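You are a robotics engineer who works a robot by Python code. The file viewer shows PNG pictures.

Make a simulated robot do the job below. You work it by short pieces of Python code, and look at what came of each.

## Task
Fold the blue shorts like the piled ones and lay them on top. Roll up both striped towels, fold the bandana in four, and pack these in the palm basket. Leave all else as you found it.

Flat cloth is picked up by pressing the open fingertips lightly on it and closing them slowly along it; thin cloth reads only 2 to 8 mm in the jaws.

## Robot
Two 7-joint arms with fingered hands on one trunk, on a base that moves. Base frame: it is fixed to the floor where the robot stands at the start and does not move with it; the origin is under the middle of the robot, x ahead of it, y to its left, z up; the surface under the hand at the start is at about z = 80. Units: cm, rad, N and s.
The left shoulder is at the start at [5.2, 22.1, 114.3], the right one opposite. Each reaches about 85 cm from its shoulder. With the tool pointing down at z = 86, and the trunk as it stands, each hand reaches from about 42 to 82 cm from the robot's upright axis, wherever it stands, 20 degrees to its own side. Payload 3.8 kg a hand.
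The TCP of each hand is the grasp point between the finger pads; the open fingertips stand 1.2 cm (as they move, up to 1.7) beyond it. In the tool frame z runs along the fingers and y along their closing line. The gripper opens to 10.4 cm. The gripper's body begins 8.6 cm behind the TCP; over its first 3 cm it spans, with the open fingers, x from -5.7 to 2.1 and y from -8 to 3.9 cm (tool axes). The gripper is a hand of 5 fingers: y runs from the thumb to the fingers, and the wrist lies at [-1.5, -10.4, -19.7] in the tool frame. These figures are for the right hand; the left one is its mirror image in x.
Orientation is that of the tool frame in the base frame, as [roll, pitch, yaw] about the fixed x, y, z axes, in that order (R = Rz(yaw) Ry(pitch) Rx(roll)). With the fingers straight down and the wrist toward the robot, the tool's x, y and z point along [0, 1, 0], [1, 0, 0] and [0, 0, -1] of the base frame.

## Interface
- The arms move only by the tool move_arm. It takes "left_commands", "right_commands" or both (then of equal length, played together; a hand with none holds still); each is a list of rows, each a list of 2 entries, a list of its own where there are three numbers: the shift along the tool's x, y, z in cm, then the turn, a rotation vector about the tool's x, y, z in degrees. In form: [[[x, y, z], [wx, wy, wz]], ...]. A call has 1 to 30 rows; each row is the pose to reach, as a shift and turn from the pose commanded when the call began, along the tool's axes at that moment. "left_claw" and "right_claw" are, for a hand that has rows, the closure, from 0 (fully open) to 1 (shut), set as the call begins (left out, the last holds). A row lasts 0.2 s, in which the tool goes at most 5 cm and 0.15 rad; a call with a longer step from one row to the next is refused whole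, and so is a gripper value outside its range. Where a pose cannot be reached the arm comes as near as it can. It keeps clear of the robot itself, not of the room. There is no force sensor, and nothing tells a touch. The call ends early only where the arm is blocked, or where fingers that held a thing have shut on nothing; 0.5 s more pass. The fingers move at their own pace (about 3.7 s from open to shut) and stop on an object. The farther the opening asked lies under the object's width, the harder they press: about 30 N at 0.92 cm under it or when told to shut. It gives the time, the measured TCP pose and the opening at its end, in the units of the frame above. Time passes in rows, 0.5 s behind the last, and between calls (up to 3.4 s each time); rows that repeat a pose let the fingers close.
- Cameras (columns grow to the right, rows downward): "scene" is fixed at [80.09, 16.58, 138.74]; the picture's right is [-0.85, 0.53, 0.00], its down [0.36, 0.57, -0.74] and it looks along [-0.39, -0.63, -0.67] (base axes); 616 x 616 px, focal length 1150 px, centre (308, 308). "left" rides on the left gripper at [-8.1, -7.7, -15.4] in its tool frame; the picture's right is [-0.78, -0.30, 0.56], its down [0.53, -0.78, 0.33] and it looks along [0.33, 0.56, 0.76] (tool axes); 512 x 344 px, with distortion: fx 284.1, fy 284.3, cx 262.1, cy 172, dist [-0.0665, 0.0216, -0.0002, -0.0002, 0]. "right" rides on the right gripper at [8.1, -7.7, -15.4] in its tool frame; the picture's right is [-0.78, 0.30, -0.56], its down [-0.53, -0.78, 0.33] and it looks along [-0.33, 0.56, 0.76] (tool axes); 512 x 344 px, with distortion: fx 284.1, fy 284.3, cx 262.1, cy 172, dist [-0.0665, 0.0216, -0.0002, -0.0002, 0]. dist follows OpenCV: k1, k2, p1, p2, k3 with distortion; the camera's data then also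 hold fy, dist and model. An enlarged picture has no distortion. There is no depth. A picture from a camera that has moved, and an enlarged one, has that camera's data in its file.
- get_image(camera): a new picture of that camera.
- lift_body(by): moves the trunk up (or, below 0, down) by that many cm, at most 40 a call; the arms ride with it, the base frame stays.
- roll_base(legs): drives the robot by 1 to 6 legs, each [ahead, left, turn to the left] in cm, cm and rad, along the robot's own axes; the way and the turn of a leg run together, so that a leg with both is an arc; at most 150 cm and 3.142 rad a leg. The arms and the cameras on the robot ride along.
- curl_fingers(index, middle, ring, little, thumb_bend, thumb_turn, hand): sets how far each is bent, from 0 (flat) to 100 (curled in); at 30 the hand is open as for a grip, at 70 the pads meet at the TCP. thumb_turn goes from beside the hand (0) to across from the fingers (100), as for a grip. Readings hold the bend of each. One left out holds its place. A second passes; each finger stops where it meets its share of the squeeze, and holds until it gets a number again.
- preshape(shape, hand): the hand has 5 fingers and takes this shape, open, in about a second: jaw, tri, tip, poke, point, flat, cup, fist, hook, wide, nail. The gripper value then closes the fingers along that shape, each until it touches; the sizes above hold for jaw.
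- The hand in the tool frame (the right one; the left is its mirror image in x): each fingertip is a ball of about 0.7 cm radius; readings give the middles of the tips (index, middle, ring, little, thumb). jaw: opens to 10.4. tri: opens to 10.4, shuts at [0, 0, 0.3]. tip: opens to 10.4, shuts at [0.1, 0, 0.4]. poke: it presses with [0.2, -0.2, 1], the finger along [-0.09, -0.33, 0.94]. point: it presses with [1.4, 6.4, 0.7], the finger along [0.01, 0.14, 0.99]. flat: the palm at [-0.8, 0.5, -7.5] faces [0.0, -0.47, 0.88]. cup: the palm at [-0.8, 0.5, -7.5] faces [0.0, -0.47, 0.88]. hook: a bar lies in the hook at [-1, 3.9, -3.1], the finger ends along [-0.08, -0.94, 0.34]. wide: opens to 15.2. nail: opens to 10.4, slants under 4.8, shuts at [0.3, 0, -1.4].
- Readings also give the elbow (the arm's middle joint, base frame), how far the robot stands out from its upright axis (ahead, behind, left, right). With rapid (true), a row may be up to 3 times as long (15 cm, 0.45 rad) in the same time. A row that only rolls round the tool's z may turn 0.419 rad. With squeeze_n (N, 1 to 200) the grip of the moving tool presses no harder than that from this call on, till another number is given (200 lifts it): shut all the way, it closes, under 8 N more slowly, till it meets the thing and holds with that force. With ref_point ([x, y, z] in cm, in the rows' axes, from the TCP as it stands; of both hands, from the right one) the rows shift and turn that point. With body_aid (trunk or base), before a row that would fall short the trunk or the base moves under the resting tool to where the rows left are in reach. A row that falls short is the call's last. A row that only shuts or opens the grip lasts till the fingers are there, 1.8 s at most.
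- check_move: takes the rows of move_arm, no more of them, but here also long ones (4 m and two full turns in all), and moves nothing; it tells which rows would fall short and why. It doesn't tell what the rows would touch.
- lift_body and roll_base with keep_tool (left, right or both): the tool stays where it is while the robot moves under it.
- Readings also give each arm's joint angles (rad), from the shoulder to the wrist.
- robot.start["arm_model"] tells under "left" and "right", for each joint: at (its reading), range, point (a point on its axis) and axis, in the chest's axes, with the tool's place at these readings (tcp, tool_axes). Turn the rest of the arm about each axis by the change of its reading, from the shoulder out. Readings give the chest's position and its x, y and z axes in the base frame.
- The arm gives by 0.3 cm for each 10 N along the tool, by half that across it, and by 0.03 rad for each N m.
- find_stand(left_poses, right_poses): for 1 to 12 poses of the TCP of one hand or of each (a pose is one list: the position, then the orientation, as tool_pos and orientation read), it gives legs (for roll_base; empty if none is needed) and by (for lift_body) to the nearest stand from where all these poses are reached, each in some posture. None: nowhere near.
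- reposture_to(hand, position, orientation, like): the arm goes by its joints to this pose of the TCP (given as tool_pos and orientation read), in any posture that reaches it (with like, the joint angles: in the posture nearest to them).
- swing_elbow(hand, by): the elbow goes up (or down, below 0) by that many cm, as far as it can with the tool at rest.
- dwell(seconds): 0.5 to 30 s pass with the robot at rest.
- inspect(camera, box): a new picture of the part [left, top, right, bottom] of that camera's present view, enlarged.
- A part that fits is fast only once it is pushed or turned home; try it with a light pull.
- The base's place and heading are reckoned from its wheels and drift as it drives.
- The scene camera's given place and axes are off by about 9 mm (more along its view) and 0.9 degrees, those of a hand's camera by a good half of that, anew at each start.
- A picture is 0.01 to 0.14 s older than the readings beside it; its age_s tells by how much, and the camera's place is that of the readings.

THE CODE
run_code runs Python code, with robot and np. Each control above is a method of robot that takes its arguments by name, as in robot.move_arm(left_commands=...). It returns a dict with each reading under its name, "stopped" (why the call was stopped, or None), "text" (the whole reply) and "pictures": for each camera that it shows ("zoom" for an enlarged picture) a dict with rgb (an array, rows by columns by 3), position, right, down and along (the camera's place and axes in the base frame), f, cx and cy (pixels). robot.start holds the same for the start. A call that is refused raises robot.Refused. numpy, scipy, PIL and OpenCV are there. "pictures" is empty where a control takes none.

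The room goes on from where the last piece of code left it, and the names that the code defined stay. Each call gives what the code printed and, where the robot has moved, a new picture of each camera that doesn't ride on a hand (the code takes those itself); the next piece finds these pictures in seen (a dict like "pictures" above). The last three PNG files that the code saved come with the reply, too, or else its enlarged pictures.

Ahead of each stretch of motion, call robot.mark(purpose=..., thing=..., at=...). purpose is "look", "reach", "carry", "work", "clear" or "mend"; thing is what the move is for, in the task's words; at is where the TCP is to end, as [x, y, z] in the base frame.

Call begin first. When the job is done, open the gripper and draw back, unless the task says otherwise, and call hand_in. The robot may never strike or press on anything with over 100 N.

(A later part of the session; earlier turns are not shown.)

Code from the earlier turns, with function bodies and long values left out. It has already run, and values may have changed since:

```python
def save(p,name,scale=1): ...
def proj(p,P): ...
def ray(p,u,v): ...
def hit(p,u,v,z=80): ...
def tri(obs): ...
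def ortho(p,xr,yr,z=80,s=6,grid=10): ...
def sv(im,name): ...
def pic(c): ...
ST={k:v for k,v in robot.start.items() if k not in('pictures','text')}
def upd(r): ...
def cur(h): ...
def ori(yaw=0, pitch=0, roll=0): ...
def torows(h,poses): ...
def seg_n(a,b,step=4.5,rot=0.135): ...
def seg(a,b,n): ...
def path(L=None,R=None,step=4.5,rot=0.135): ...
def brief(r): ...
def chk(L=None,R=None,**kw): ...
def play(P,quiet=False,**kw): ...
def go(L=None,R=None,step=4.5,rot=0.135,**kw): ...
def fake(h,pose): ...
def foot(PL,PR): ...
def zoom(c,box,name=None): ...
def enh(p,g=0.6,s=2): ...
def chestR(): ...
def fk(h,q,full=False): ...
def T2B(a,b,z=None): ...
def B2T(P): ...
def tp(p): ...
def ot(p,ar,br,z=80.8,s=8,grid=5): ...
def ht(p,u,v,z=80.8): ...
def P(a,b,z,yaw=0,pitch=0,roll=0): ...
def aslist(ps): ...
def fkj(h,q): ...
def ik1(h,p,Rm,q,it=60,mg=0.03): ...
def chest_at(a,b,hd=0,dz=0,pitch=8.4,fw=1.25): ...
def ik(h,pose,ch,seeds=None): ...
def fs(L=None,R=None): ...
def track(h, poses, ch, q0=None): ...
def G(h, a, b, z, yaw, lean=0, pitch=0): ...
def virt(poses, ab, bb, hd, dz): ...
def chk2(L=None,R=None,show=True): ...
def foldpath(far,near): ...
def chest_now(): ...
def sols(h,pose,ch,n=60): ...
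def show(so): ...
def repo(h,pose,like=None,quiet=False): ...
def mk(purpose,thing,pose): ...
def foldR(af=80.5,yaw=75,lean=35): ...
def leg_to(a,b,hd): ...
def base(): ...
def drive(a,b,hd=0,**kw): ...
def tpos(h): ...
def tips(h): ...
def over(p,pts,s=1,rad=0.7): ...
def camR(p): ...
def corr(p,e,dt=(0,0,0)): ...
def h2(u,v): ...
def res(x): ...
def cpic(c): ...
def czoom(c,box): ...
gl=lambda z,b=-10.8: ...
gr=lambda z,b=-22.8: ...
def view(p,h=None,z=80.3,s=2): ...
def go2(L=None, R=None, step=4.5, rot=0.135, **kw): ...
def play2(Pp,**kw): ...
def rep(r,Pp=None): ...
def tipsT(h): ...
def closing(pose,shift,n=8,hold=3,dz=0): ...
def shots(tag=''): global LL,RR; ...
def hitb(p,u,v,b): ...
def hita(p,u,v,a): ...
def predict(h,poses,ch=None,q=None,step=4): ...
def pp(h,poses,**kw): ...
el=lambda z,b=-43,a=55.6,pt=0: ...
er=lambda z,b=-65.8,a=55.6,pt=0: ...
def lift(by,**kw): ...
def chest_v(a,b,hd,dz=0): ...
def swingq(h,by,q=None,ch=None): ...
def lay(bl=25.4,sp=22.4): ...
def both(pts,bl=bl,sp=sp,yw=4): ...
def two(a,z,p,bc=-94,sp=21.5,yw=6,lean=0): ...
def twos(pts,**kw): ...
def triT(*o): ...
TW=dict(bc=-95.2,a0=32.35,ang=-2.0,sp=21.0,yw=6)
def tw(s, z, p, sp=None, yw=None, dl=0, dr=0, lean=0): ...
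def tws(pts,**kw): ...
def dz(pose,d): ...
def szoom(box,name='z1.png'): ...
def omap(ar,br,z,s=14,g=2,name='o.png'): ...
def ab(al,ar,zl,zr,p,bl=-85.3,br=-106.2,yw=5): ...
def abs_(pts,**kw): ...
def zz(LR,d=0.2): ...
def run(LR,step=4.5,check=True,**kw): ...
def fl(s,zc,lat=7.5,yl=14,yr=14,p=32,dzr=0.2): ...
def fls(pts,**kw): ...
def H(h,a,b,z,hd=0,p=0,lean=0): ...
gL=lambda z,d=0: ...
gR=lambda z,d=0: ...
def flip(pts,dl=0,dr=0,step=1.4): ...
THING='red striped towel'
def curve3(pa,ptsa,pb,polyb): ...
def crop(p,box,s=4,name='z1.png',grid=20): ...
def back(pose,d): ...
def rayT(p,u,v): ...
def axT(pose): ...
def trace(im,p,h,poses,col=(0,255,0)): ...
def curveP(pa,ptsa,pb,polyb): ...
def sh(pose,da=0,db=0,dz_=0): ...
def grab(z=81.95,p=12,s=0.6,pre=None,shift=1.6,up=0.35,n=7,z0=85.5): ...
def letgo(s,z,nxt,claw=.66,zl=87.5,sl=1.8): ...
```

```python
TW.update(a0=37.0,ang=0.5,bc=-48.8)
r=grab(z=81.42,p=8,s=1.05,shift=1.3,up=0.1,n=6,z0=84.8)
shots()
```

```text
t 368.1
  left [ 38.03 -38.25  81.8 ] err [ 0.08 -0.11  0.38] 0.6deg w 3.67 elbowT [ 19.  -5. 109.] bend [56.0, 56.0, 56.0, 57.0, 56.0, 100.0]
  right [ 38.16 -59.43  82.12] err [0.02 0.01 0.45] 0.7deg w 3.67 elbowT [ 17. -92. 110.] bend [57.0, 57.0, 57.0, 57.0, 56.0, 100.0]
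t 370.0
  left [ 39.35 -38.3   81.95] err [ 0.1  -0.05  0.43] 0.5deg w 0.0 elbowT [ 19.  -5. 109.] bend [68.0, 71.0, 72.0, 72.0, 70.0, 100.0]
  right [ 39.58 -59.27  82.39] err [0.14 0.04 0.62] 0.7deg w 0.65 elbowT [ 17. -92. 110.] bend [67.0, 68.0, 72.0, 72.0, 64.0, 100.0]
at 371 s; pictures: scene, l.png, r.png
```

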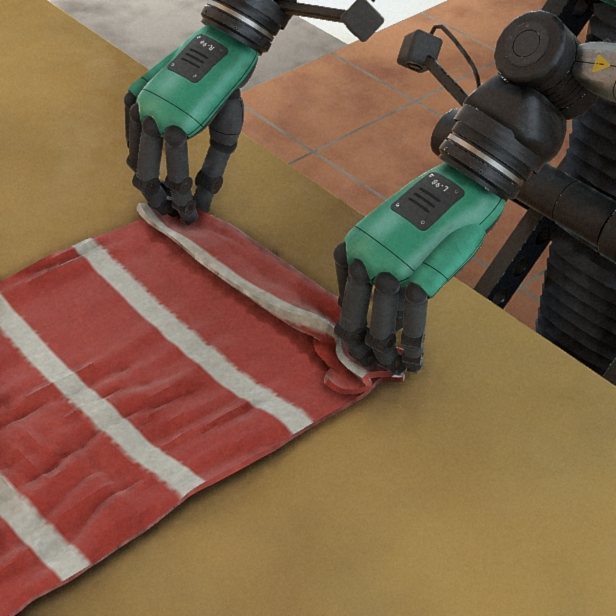

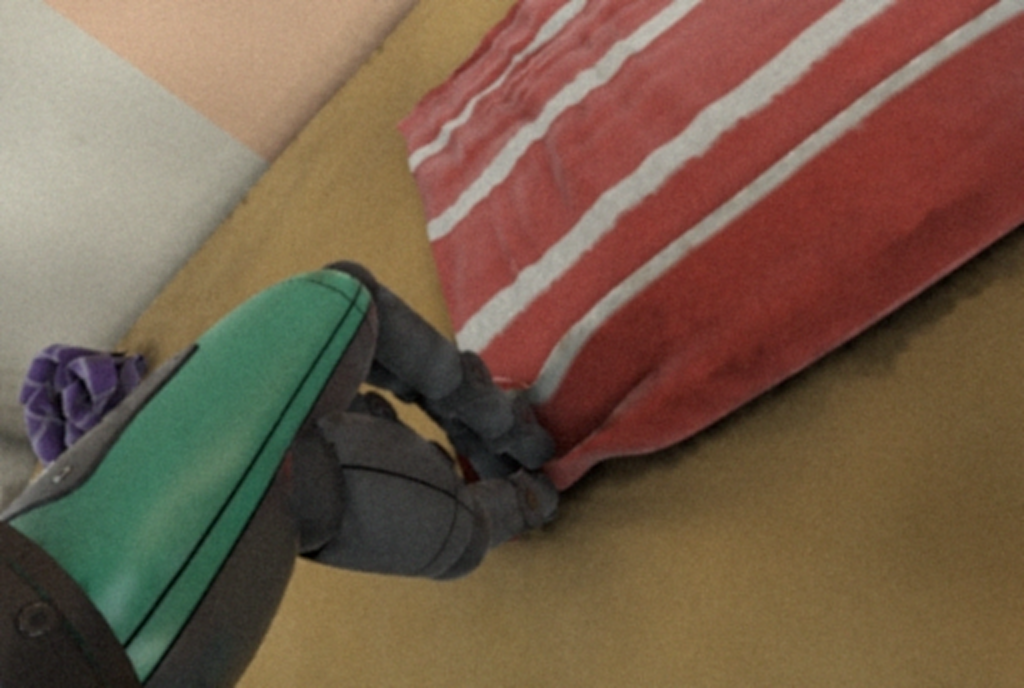

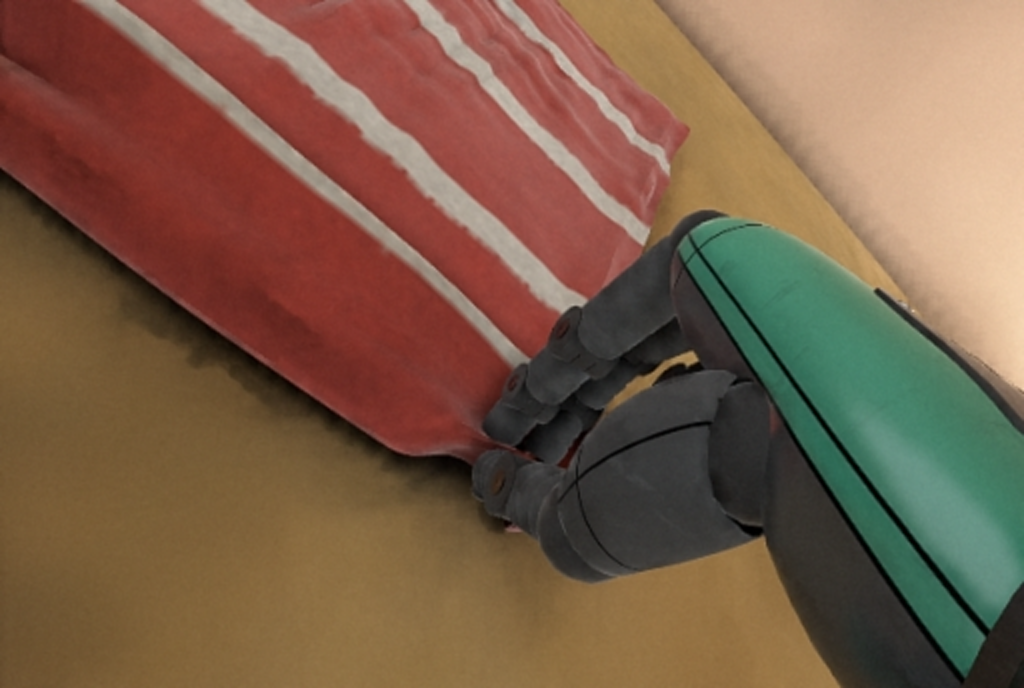

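```python
r=flip([(-0.6,83.2,0),(1.2,85.0,-18),(3.8,85.1,-33),(5.8,84.0,-39),(6.8,83.3,-40)],step=1.4)
shots(); omap((30,64),(-68,-28),81.8,s=13,g=2); z=szoom([310,250,470,410])
```

```text
t 374.1
  left [ 43.69 -38.17  83.4 ] err [-0.02 -0.08  0.1 ] 0.5deg w 0.0 elbowT [ 25. -13. 111.] bend [66.0, 71.0, 72.0, 72.0, 70.0, 100.0]
  right [ 43.93 -59.46  83.52] err [ 0.04 -0.07  0.02] 0.1deg w 0.0 elbowT [ 25. -83. 112.] bend [68.0, 71.0, 72.0, 72.0, 68.0, 100.0]
at 374 s; pictures: scene, r.png, o.png, z1.png
```

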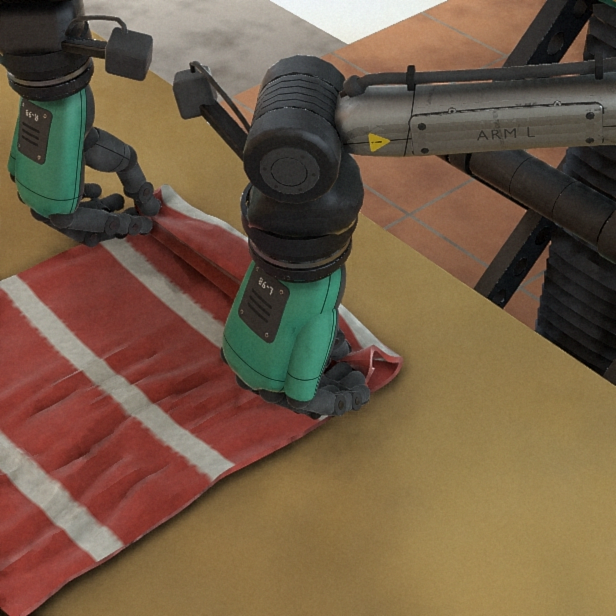

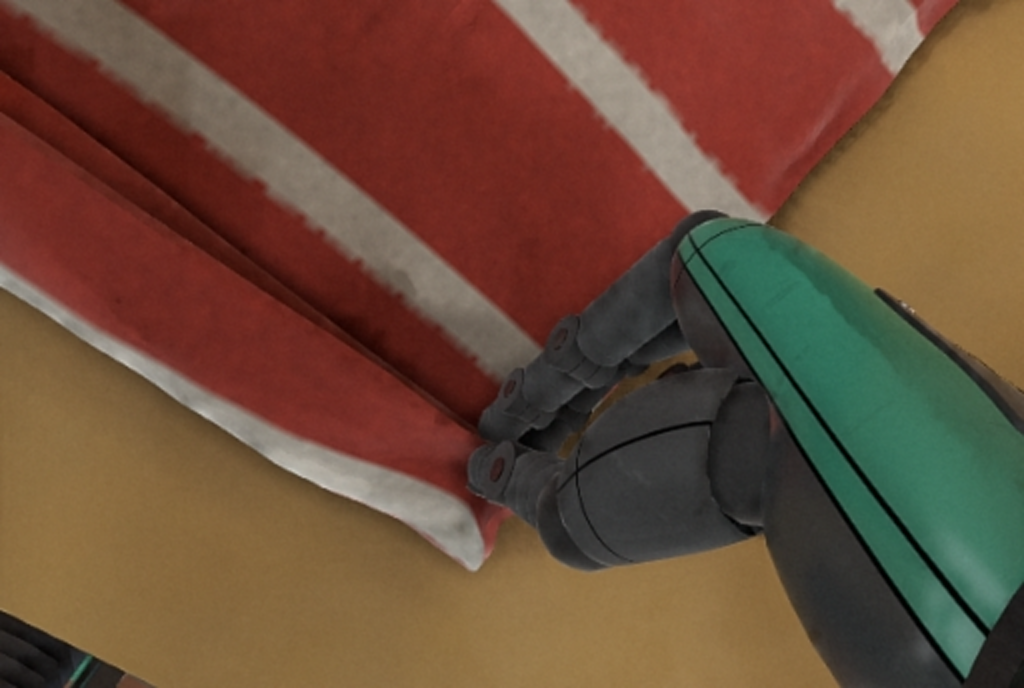

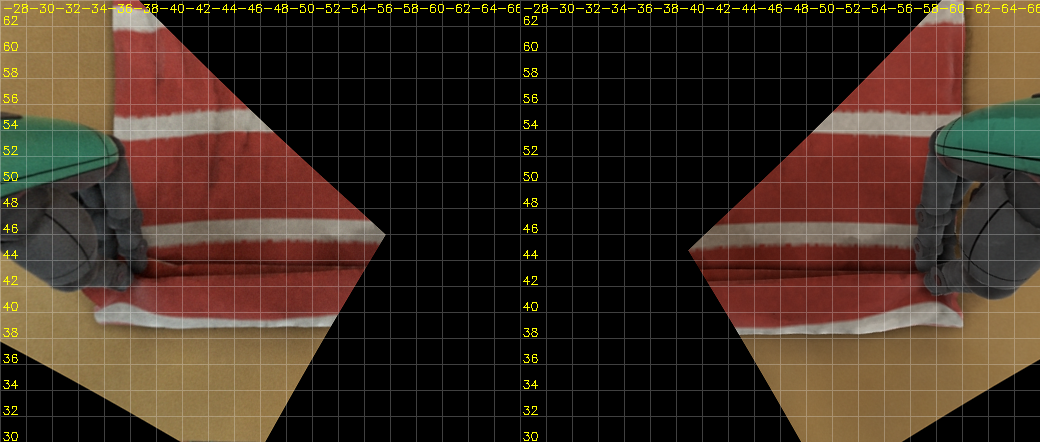

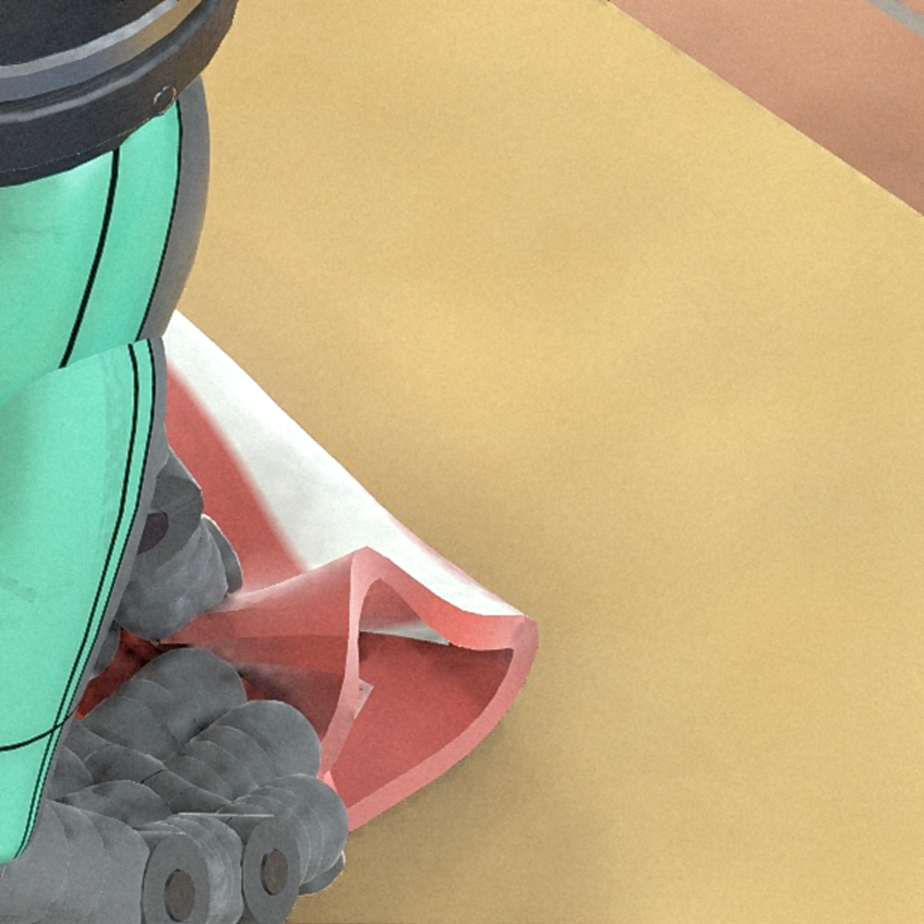

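```python
r=letgo(6.8,83.3,dict(a0=39.0,ang=0,bc=-48.8))
shots(); omap((30,64),(-68,-28),82,s=13,g=2); z=szoom([310,280,450,420])
```

```text
t 377.1
  left [ 40.85 -38.24  87.51] err [ 0.05 -0.09  0.01] 0.3deg w 3.64 elbowT [ 20.  -5. 112.] bend [56.0, 56.0, 57.0, 56.0, 56.0, 100.0]
  right [ 40.87 -59.48  87.67] err [ 0.07 -0.03 -0.03] 0.1deg w 3.55 elbowT [ 18. -92. 114.] bend [56.0, 57.0, 56.0, 56.0, 56.0, 100.0]
at 377 s; pictures: scene, r.png, o.png, z1.png
```

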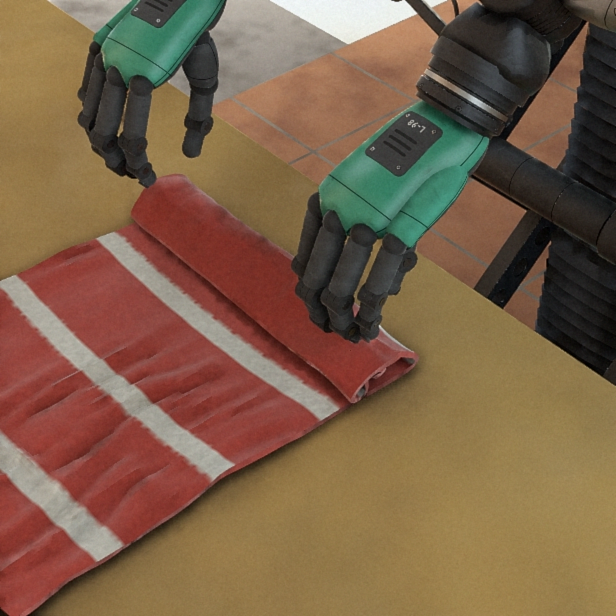

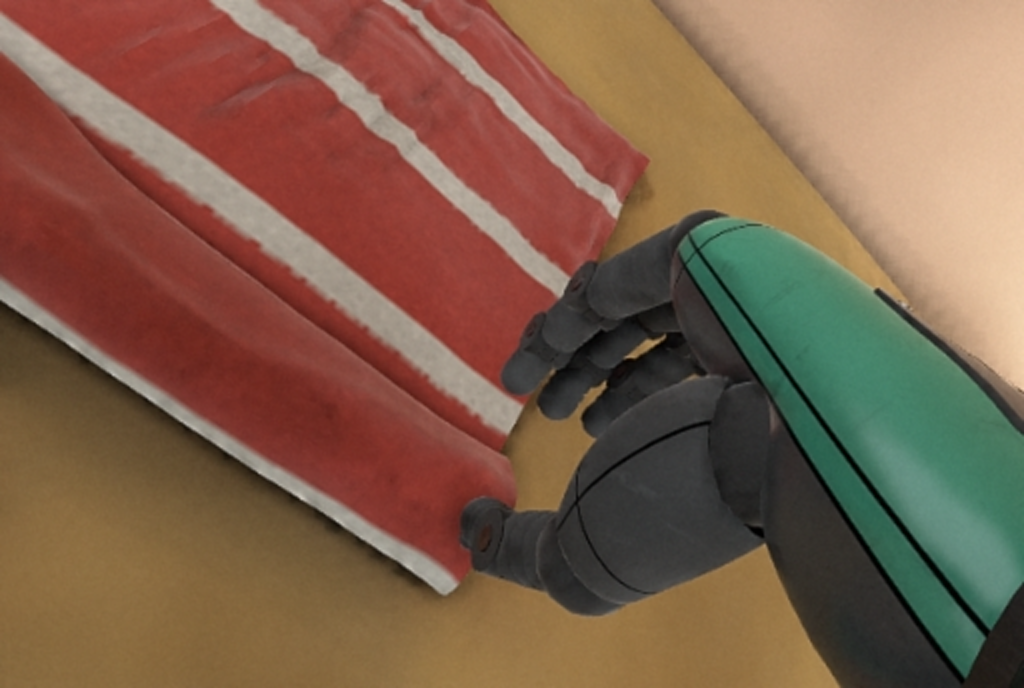

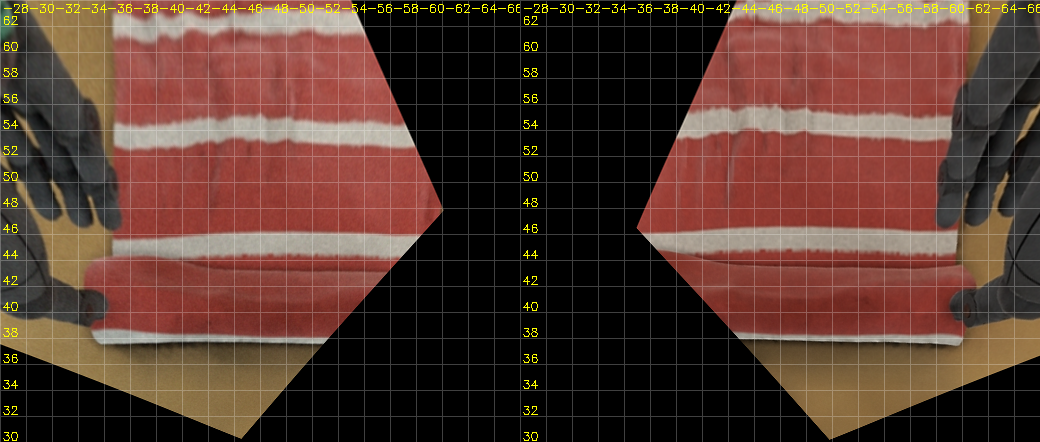

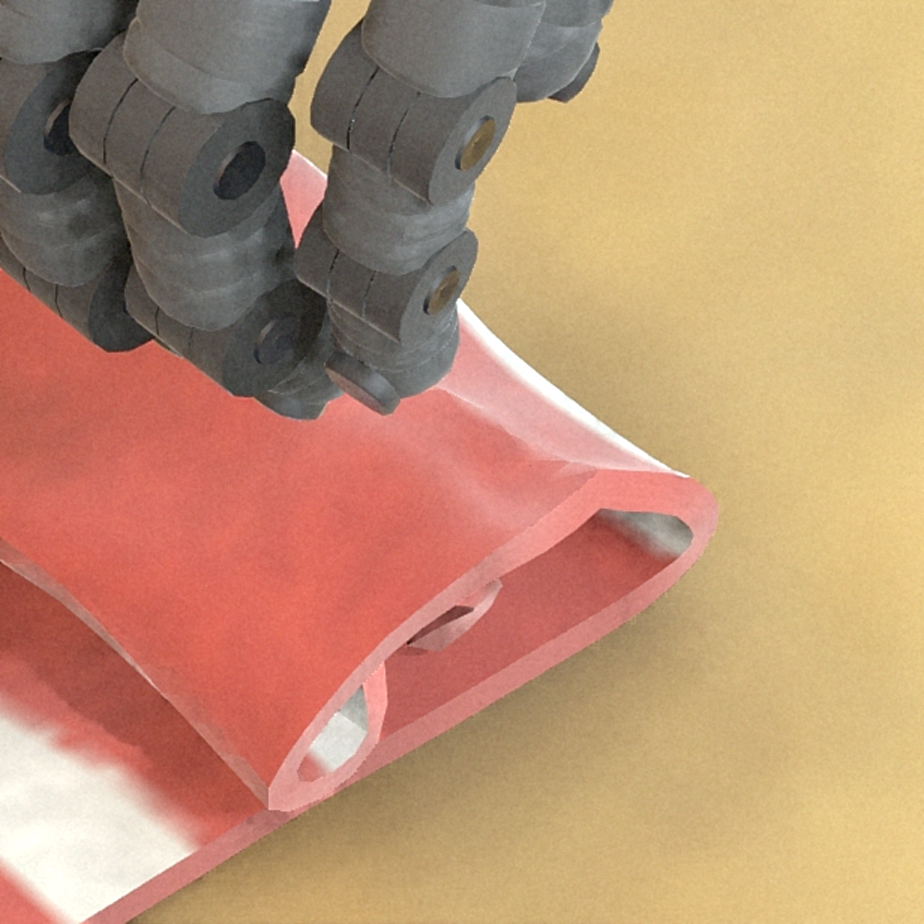

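```python
TW.update(a0=37.7,ang=0,bc=-48.7)
def grab(z=81.95,p=12,s=0.6,shift=1.6,up=0.35,n=7,z0=85.5,claw=None):
    LR=zz(tws([(s,z0,p),(s,z+0.9,p),(s,z,p)]),0.25)
    mk('reach',THING,LR[0][-1])
    kw={} if claw is None else dict(left_claw=claw,right_claw=claw)
    run(LR,step=[1.5 if claw else 3,1.6,0.6],**kw)
    l,r_=LR[0][-1],LR[1][-1]
    return play2({'left':closing(l,shift,n,1,up),'right':closing(r_,shift,n,1,up)},left_claw=1,right_claw=1)
r=grab(z=81.55,p=8,s=1.4,shift=1.7,up=0.2,n=8,z0=85.3,claw=.57)
shots()
```

```text
t 378.8
  left [ 39.11 -38.08  81.81] err [ 0.01 -0.03  0.26] 0.2deg w 4.47 elbowT [ 19.  -5. 109.] bend [53.0, 53.0, 53.0, 53.0, 53.0, 100.0]
  right [ 39.16 -59.37  82.16] err [ 0.06 -0.02  0.36] 0.2deg w 4.52 elbowT [ 17. -92. 111.] bend [53.0, 53.0, 53.0, 53.0, 53.0, 100.0]
t 381.1
  left [ 40.83 -38.32  82.15] err [ 0.03 -0.12  0.4 ] 0.3deg w 0.0 elbowT [ 19.  -6. 110.] bend [69.0, 69.0, 71.0, 71.0, 68.0, 100.0]
  right [ 40.93 -59.22  82.42] err [ 0.14 -0.02  0.42] 0.4deg w 0.59 elbowT [ 18. -91. 111.] bend [66.0, 67.0, 71.0, 71.0, 68.0, 100.0]
at 381 s; pictures: scene, l.png, r.png
```

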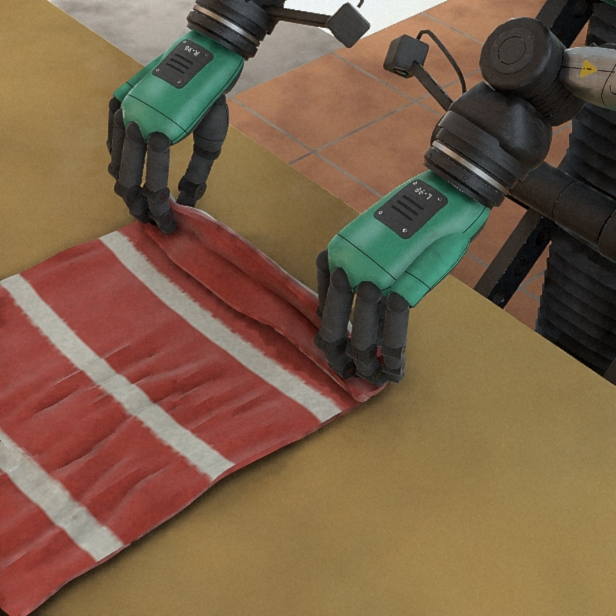

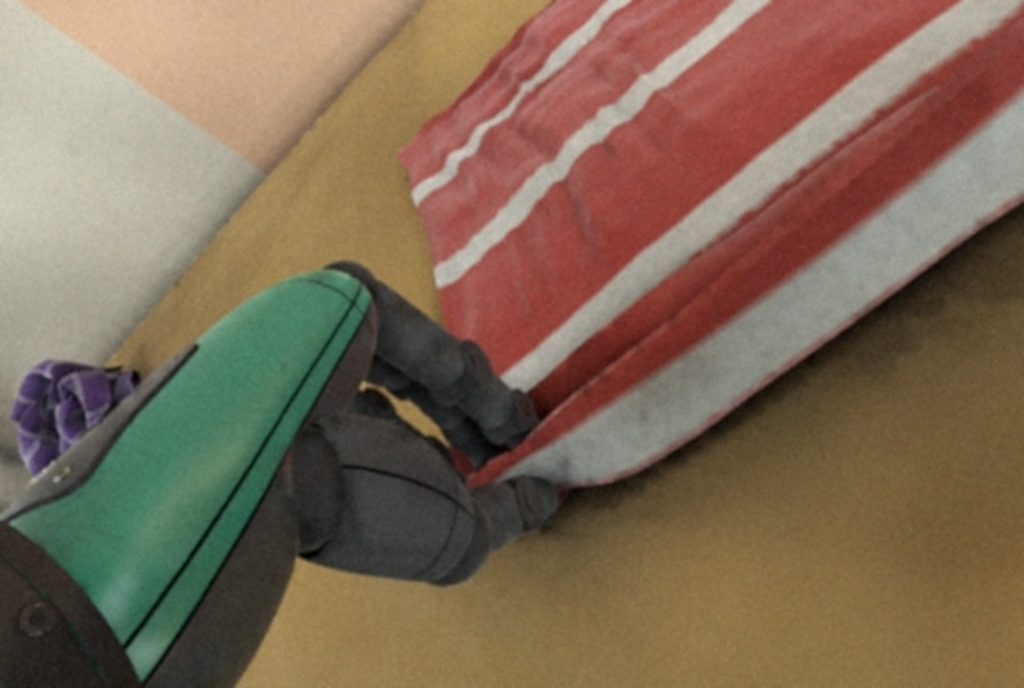

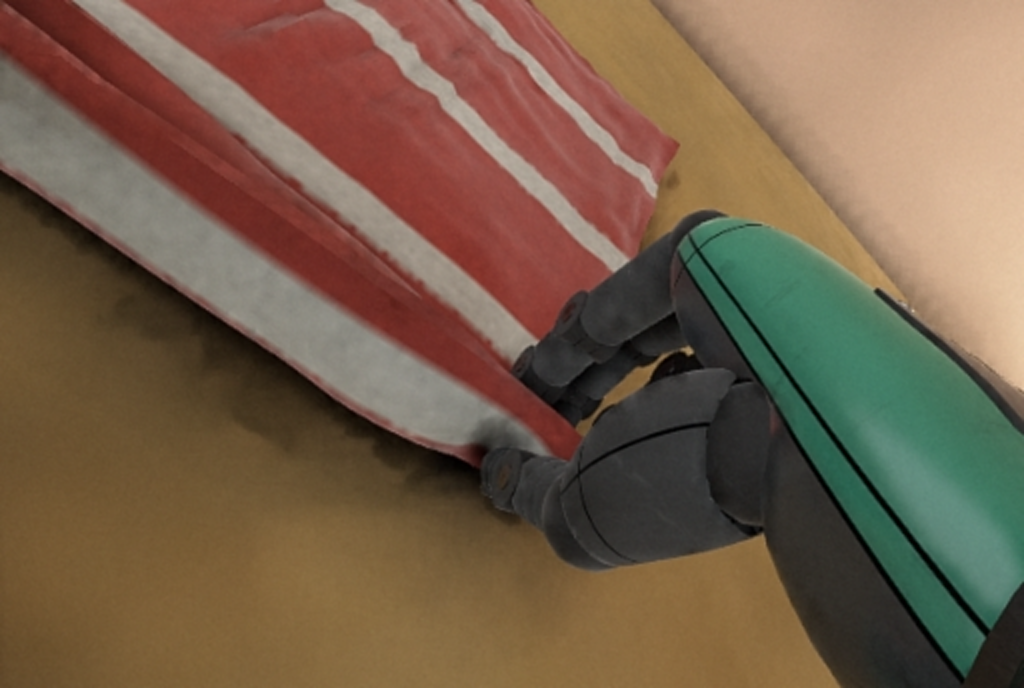

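```python
r=flip([(-1.3,83.2,0),(0.7,84.7,-20),(3.2,84.8,-35),(4.9,83.9,-42),(5.8,83.4,-45)],step=1.4)
shots(); omap((30,64),(-68,-28),82,s=13,g=2); z=szoom([310,250,470,410])
```

```text
t 384.4
  left [ 43.47 -38.12  83.54] err [-0.03 -0.07  0.14] 0.3deg w 0.0 elbowT [ 26. -14. 111.] bend [68.0, 71.0, 72.0, 72.0, 69.0, 100.0]
  right [ 43.49 -59.41  83.62] err [-0.01 -0.06  0.02] 0.3deg w 0.2 elbowT [ 25. -82. 112.] bend [68.0, 69.0, 71.0, 71.0, 68.0, 100.0]
at 384 s; pictures: scene, r.png, o.png, z1.png
```

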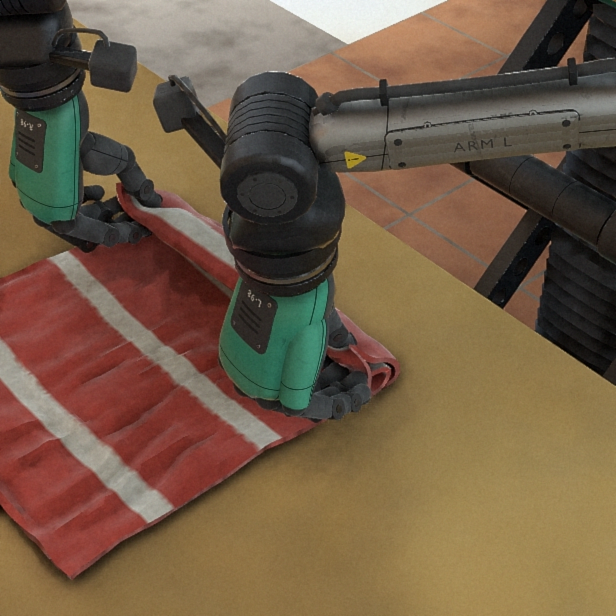

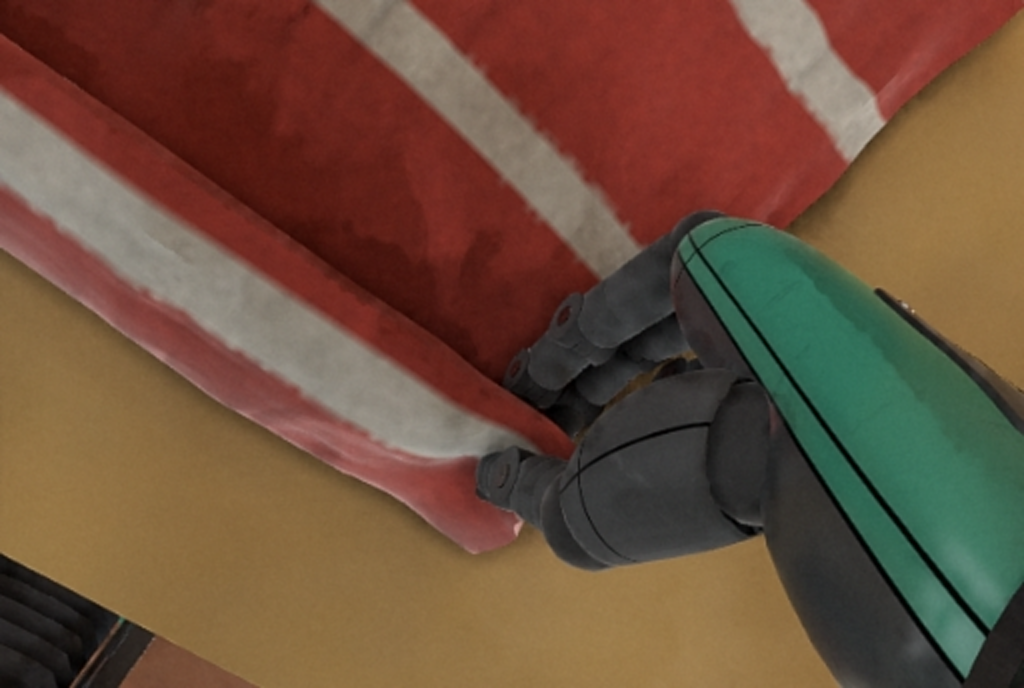

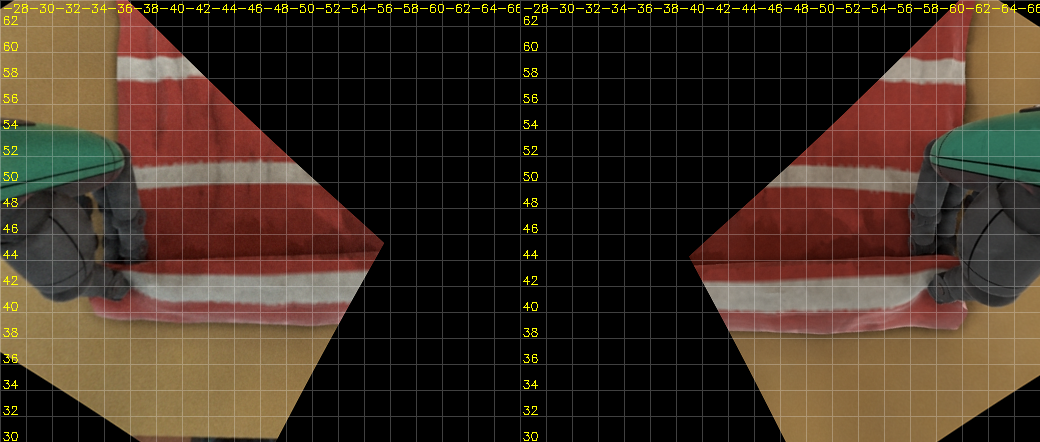

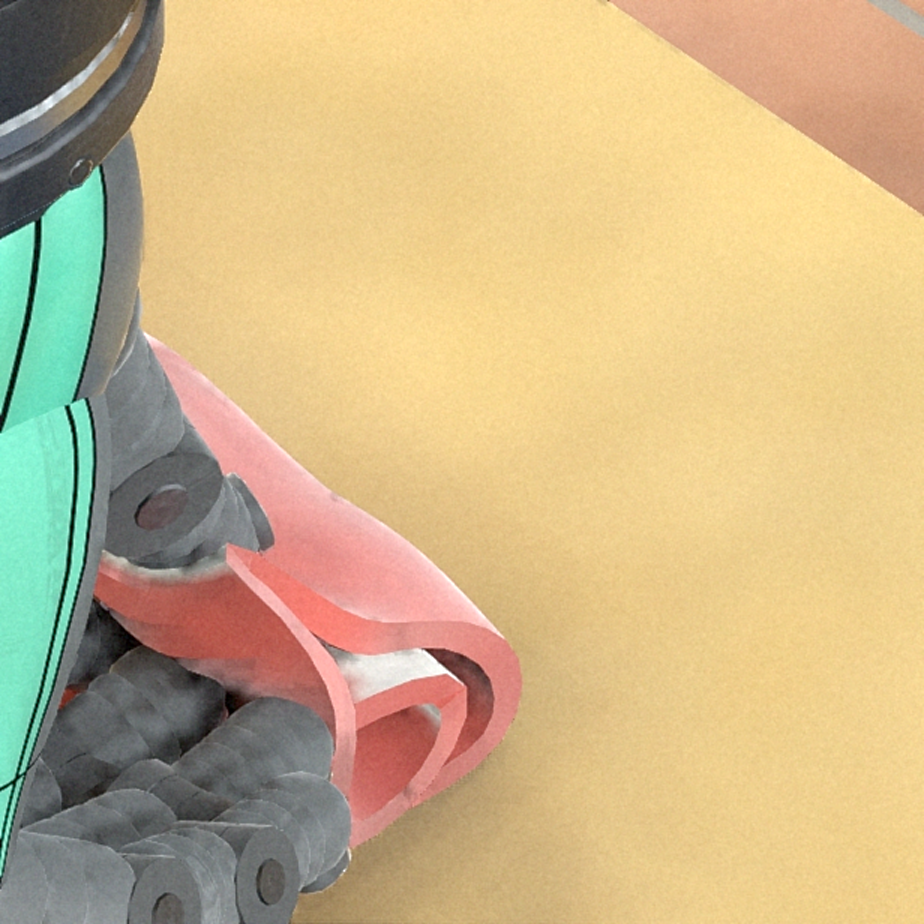

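```python
def letgo(s,z,nxt,claw=.57,zl=87.8,sl=2.2,p0=-38):
    LR=zz(tws([(s+1.1,z+0.25,p0),(s+3.0,z+0.7,-27),(s+2.6,z+4.0,-12)]))
    TW.update(nxt); l,r_=tw(sl,zl,5)
    LR=(LR[0]+[l],LR[1]+[dz(r_,0.2)])
    mk('clear',THING,l)
    return run(LR,step=[.3,.8,1.6,2.2],left_claw=claw,right_claw=claw)
r=letgo(5.8,83.4,dict(a0=39.5,ang=0,bc=-48.8))
shots(); omap((30,70),(-68,-28),82,s=12,g=2); z=szoom([300,280,440,420])
```

```text
t 387.6
  left [ 41.77 -38.25  87.85] err [ 0.07 -0.1   0.05] 0.3deg w 4.59 elbowT [ 20.  -5. 113.] bend [53.0, 53.0, 53.0, 53.0, 52.0, 100.0]
  right [ 41.73 -59.52  87.98] err [ 0.03 -0.07 -0.02] 0.2deg w 4.47 elbowT [ 18. -92. 114.] bend [53.0, 53.0, 53.0, 53.0, 52.0, 100.0]
at 388 s; pictures: scene, r.png, o.png, z1.png
```

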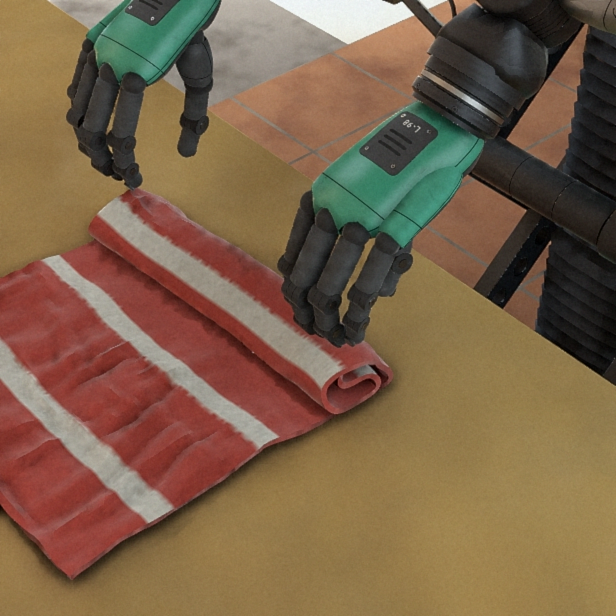

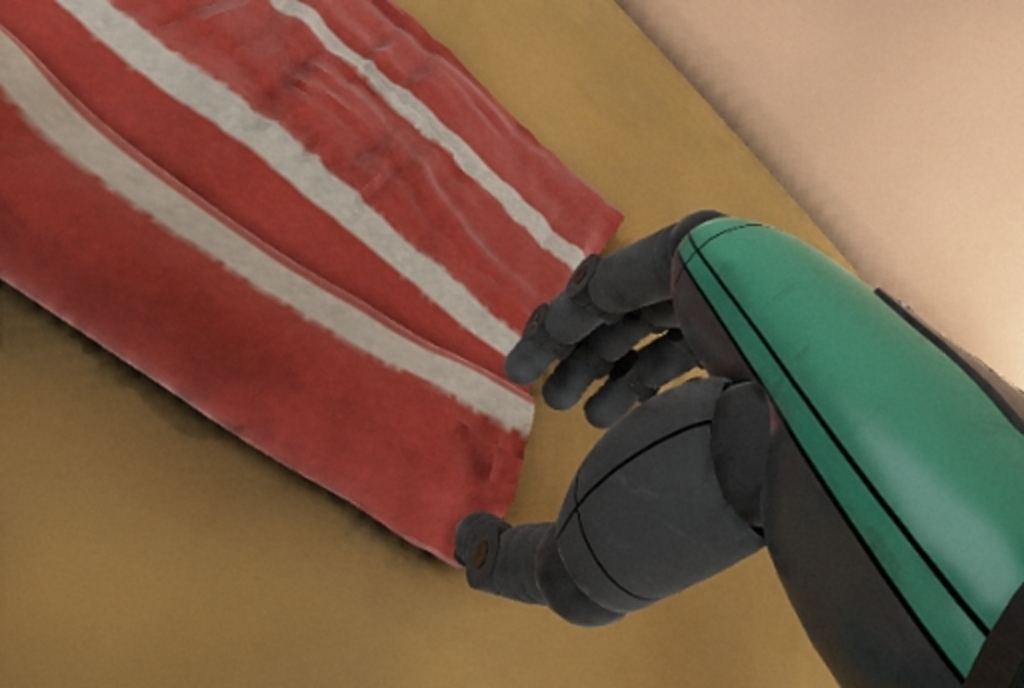

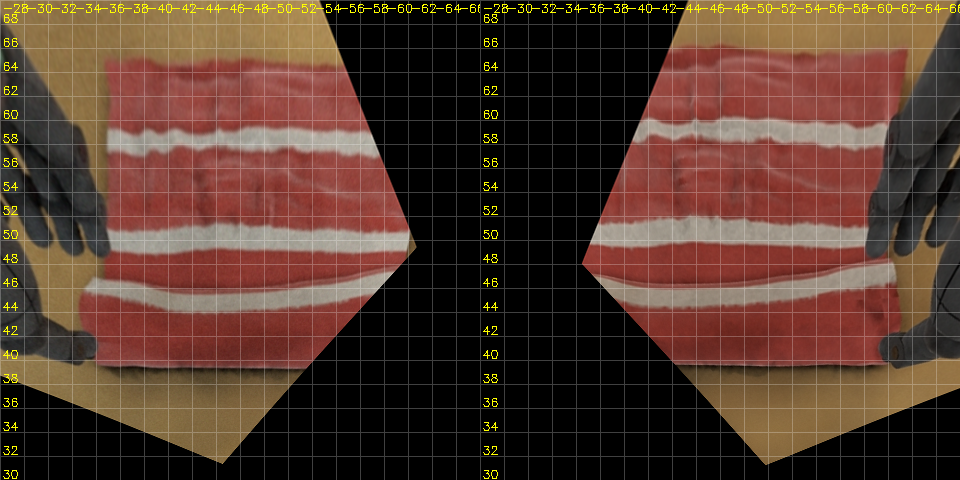

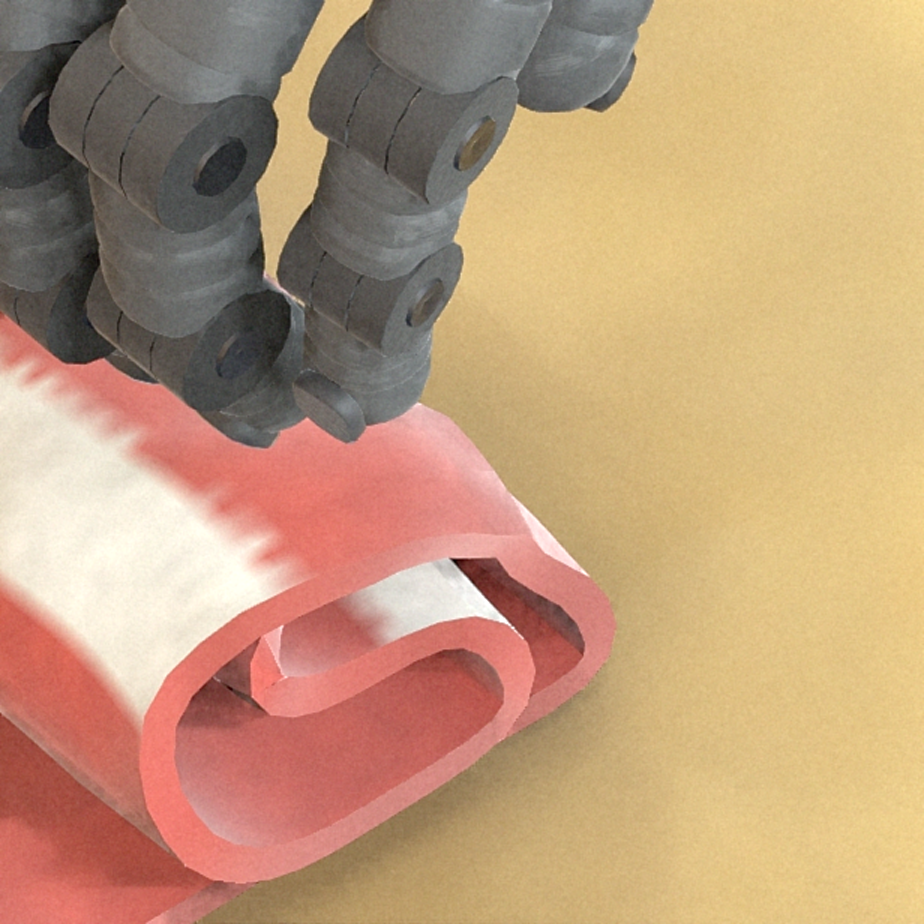

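```python
TW.update(a0=39.5,ang=0,bc=-48.9)
r=grab(z=81.75,p=10,s=1.35,shift=1.7,up=0.3,n=8,z0=85.8)
print(ST.get('left_opening'),ST.get('right_opening'))
shots()
```

```text
t 389.1
  left [ 40.88 -38.36  82.09] err [ 0.03 -0.11  0.34] 0.6deg w 4.45 elbowT [ 20.  -6. 110.] bend [53.0, 53.0, 53.0, 53.0, 52.0, 100.0]
  right [ 40.9  -59.51  82.35] err [0.05 0.04 0.35] 0.7deg w 4.61 elbowT [ 18. -91. 111.] bend [52.0, 53.0, 53.0, 53.0, 52.0, 100.0]
t 391.4
  left [ 42.57 -38.54  82.46] err [ 0.03 -0.14  0.41] 0.4deg w 0.77 elbowT [ 20.  -6. 110.] bend [68.0, 67.0, 69.0, 70.0, 68.0, 100.0]
  right [ 42.51 -59.36  82.58] err [-0.04  0.04  0.28] 0.3deg w 0.44 elbowT [ 18. -91. 111.] bend [62.0, 65.0, 71.0, 72.0, 70.0, 100.0]
None None
at 392 s; pictures: scene, l.png, r.png
```

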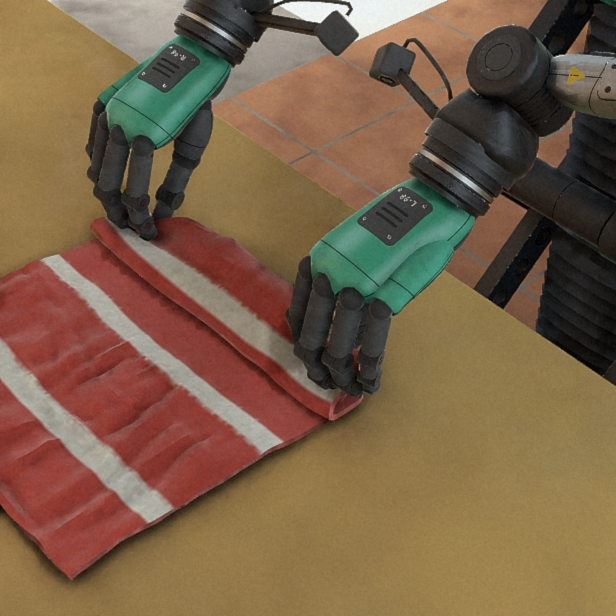

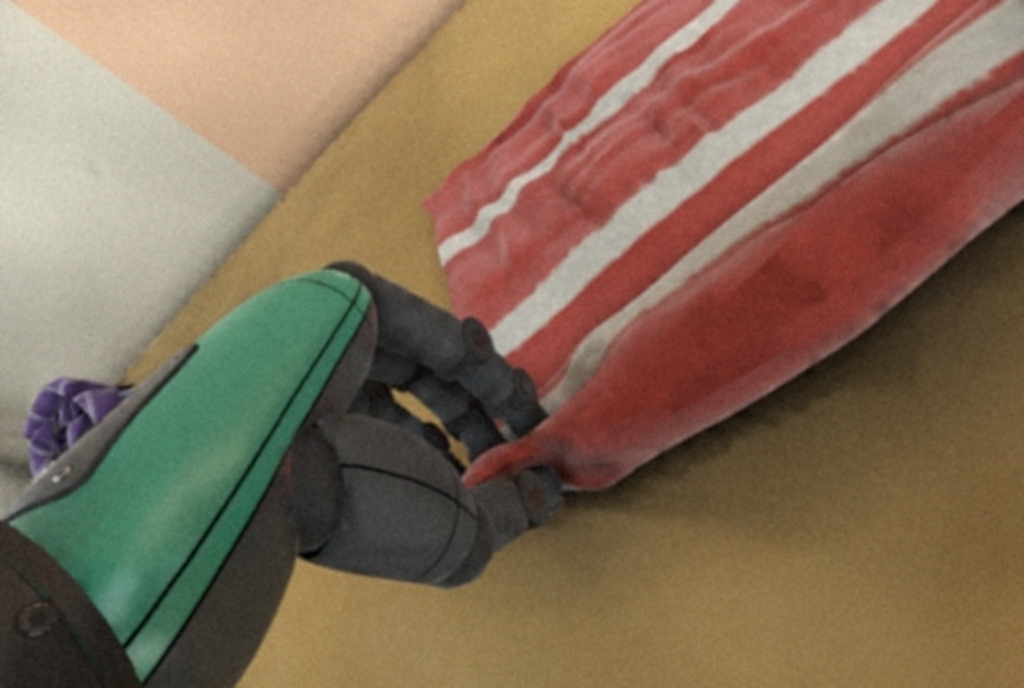

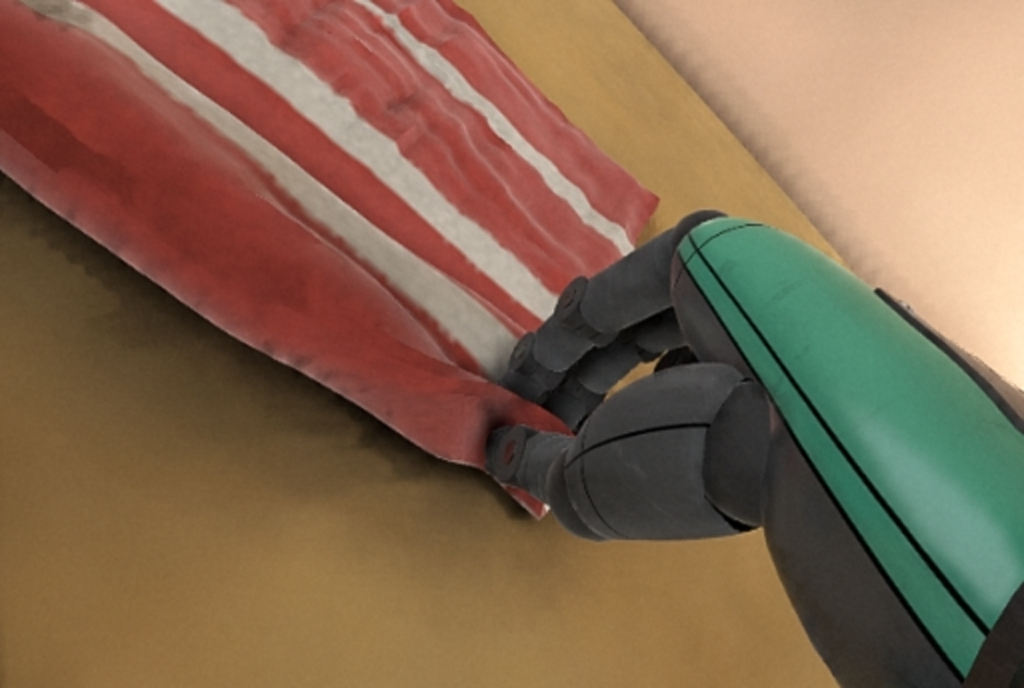

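```python
r=flip([(-1.0,83.4,0),(1.1,85.1,-20),(3.7,85.2,-35),(5.5,84.3,-42),(6.5,83.7,-45)],step=1.4)
shots(); omap((30,64),(-68,-28),82,s=13,g=2); z=szoom([290,270,450,430])
```

```text
t 395.0
  left [ 45.95 -38.33  83.76] err [-0.05 -0.08  0.06] 0.3deg w 0.19 elbowT [ 27. -17. 112.] bend [67.0, 69.0, 71.0, 71.0, 69.0, 100.0]
  right [ 45.98 -59.54  83.94] err [-0.02  0.01  0.04] 0.4deg w 0.31 elbowT [ 26. -80. 112.] bend [66.0, 66.0, 70.0, 69.0, 70.0, 100.0]
at 395 s; pictures: scene, r.png, o.png, z1.png
```

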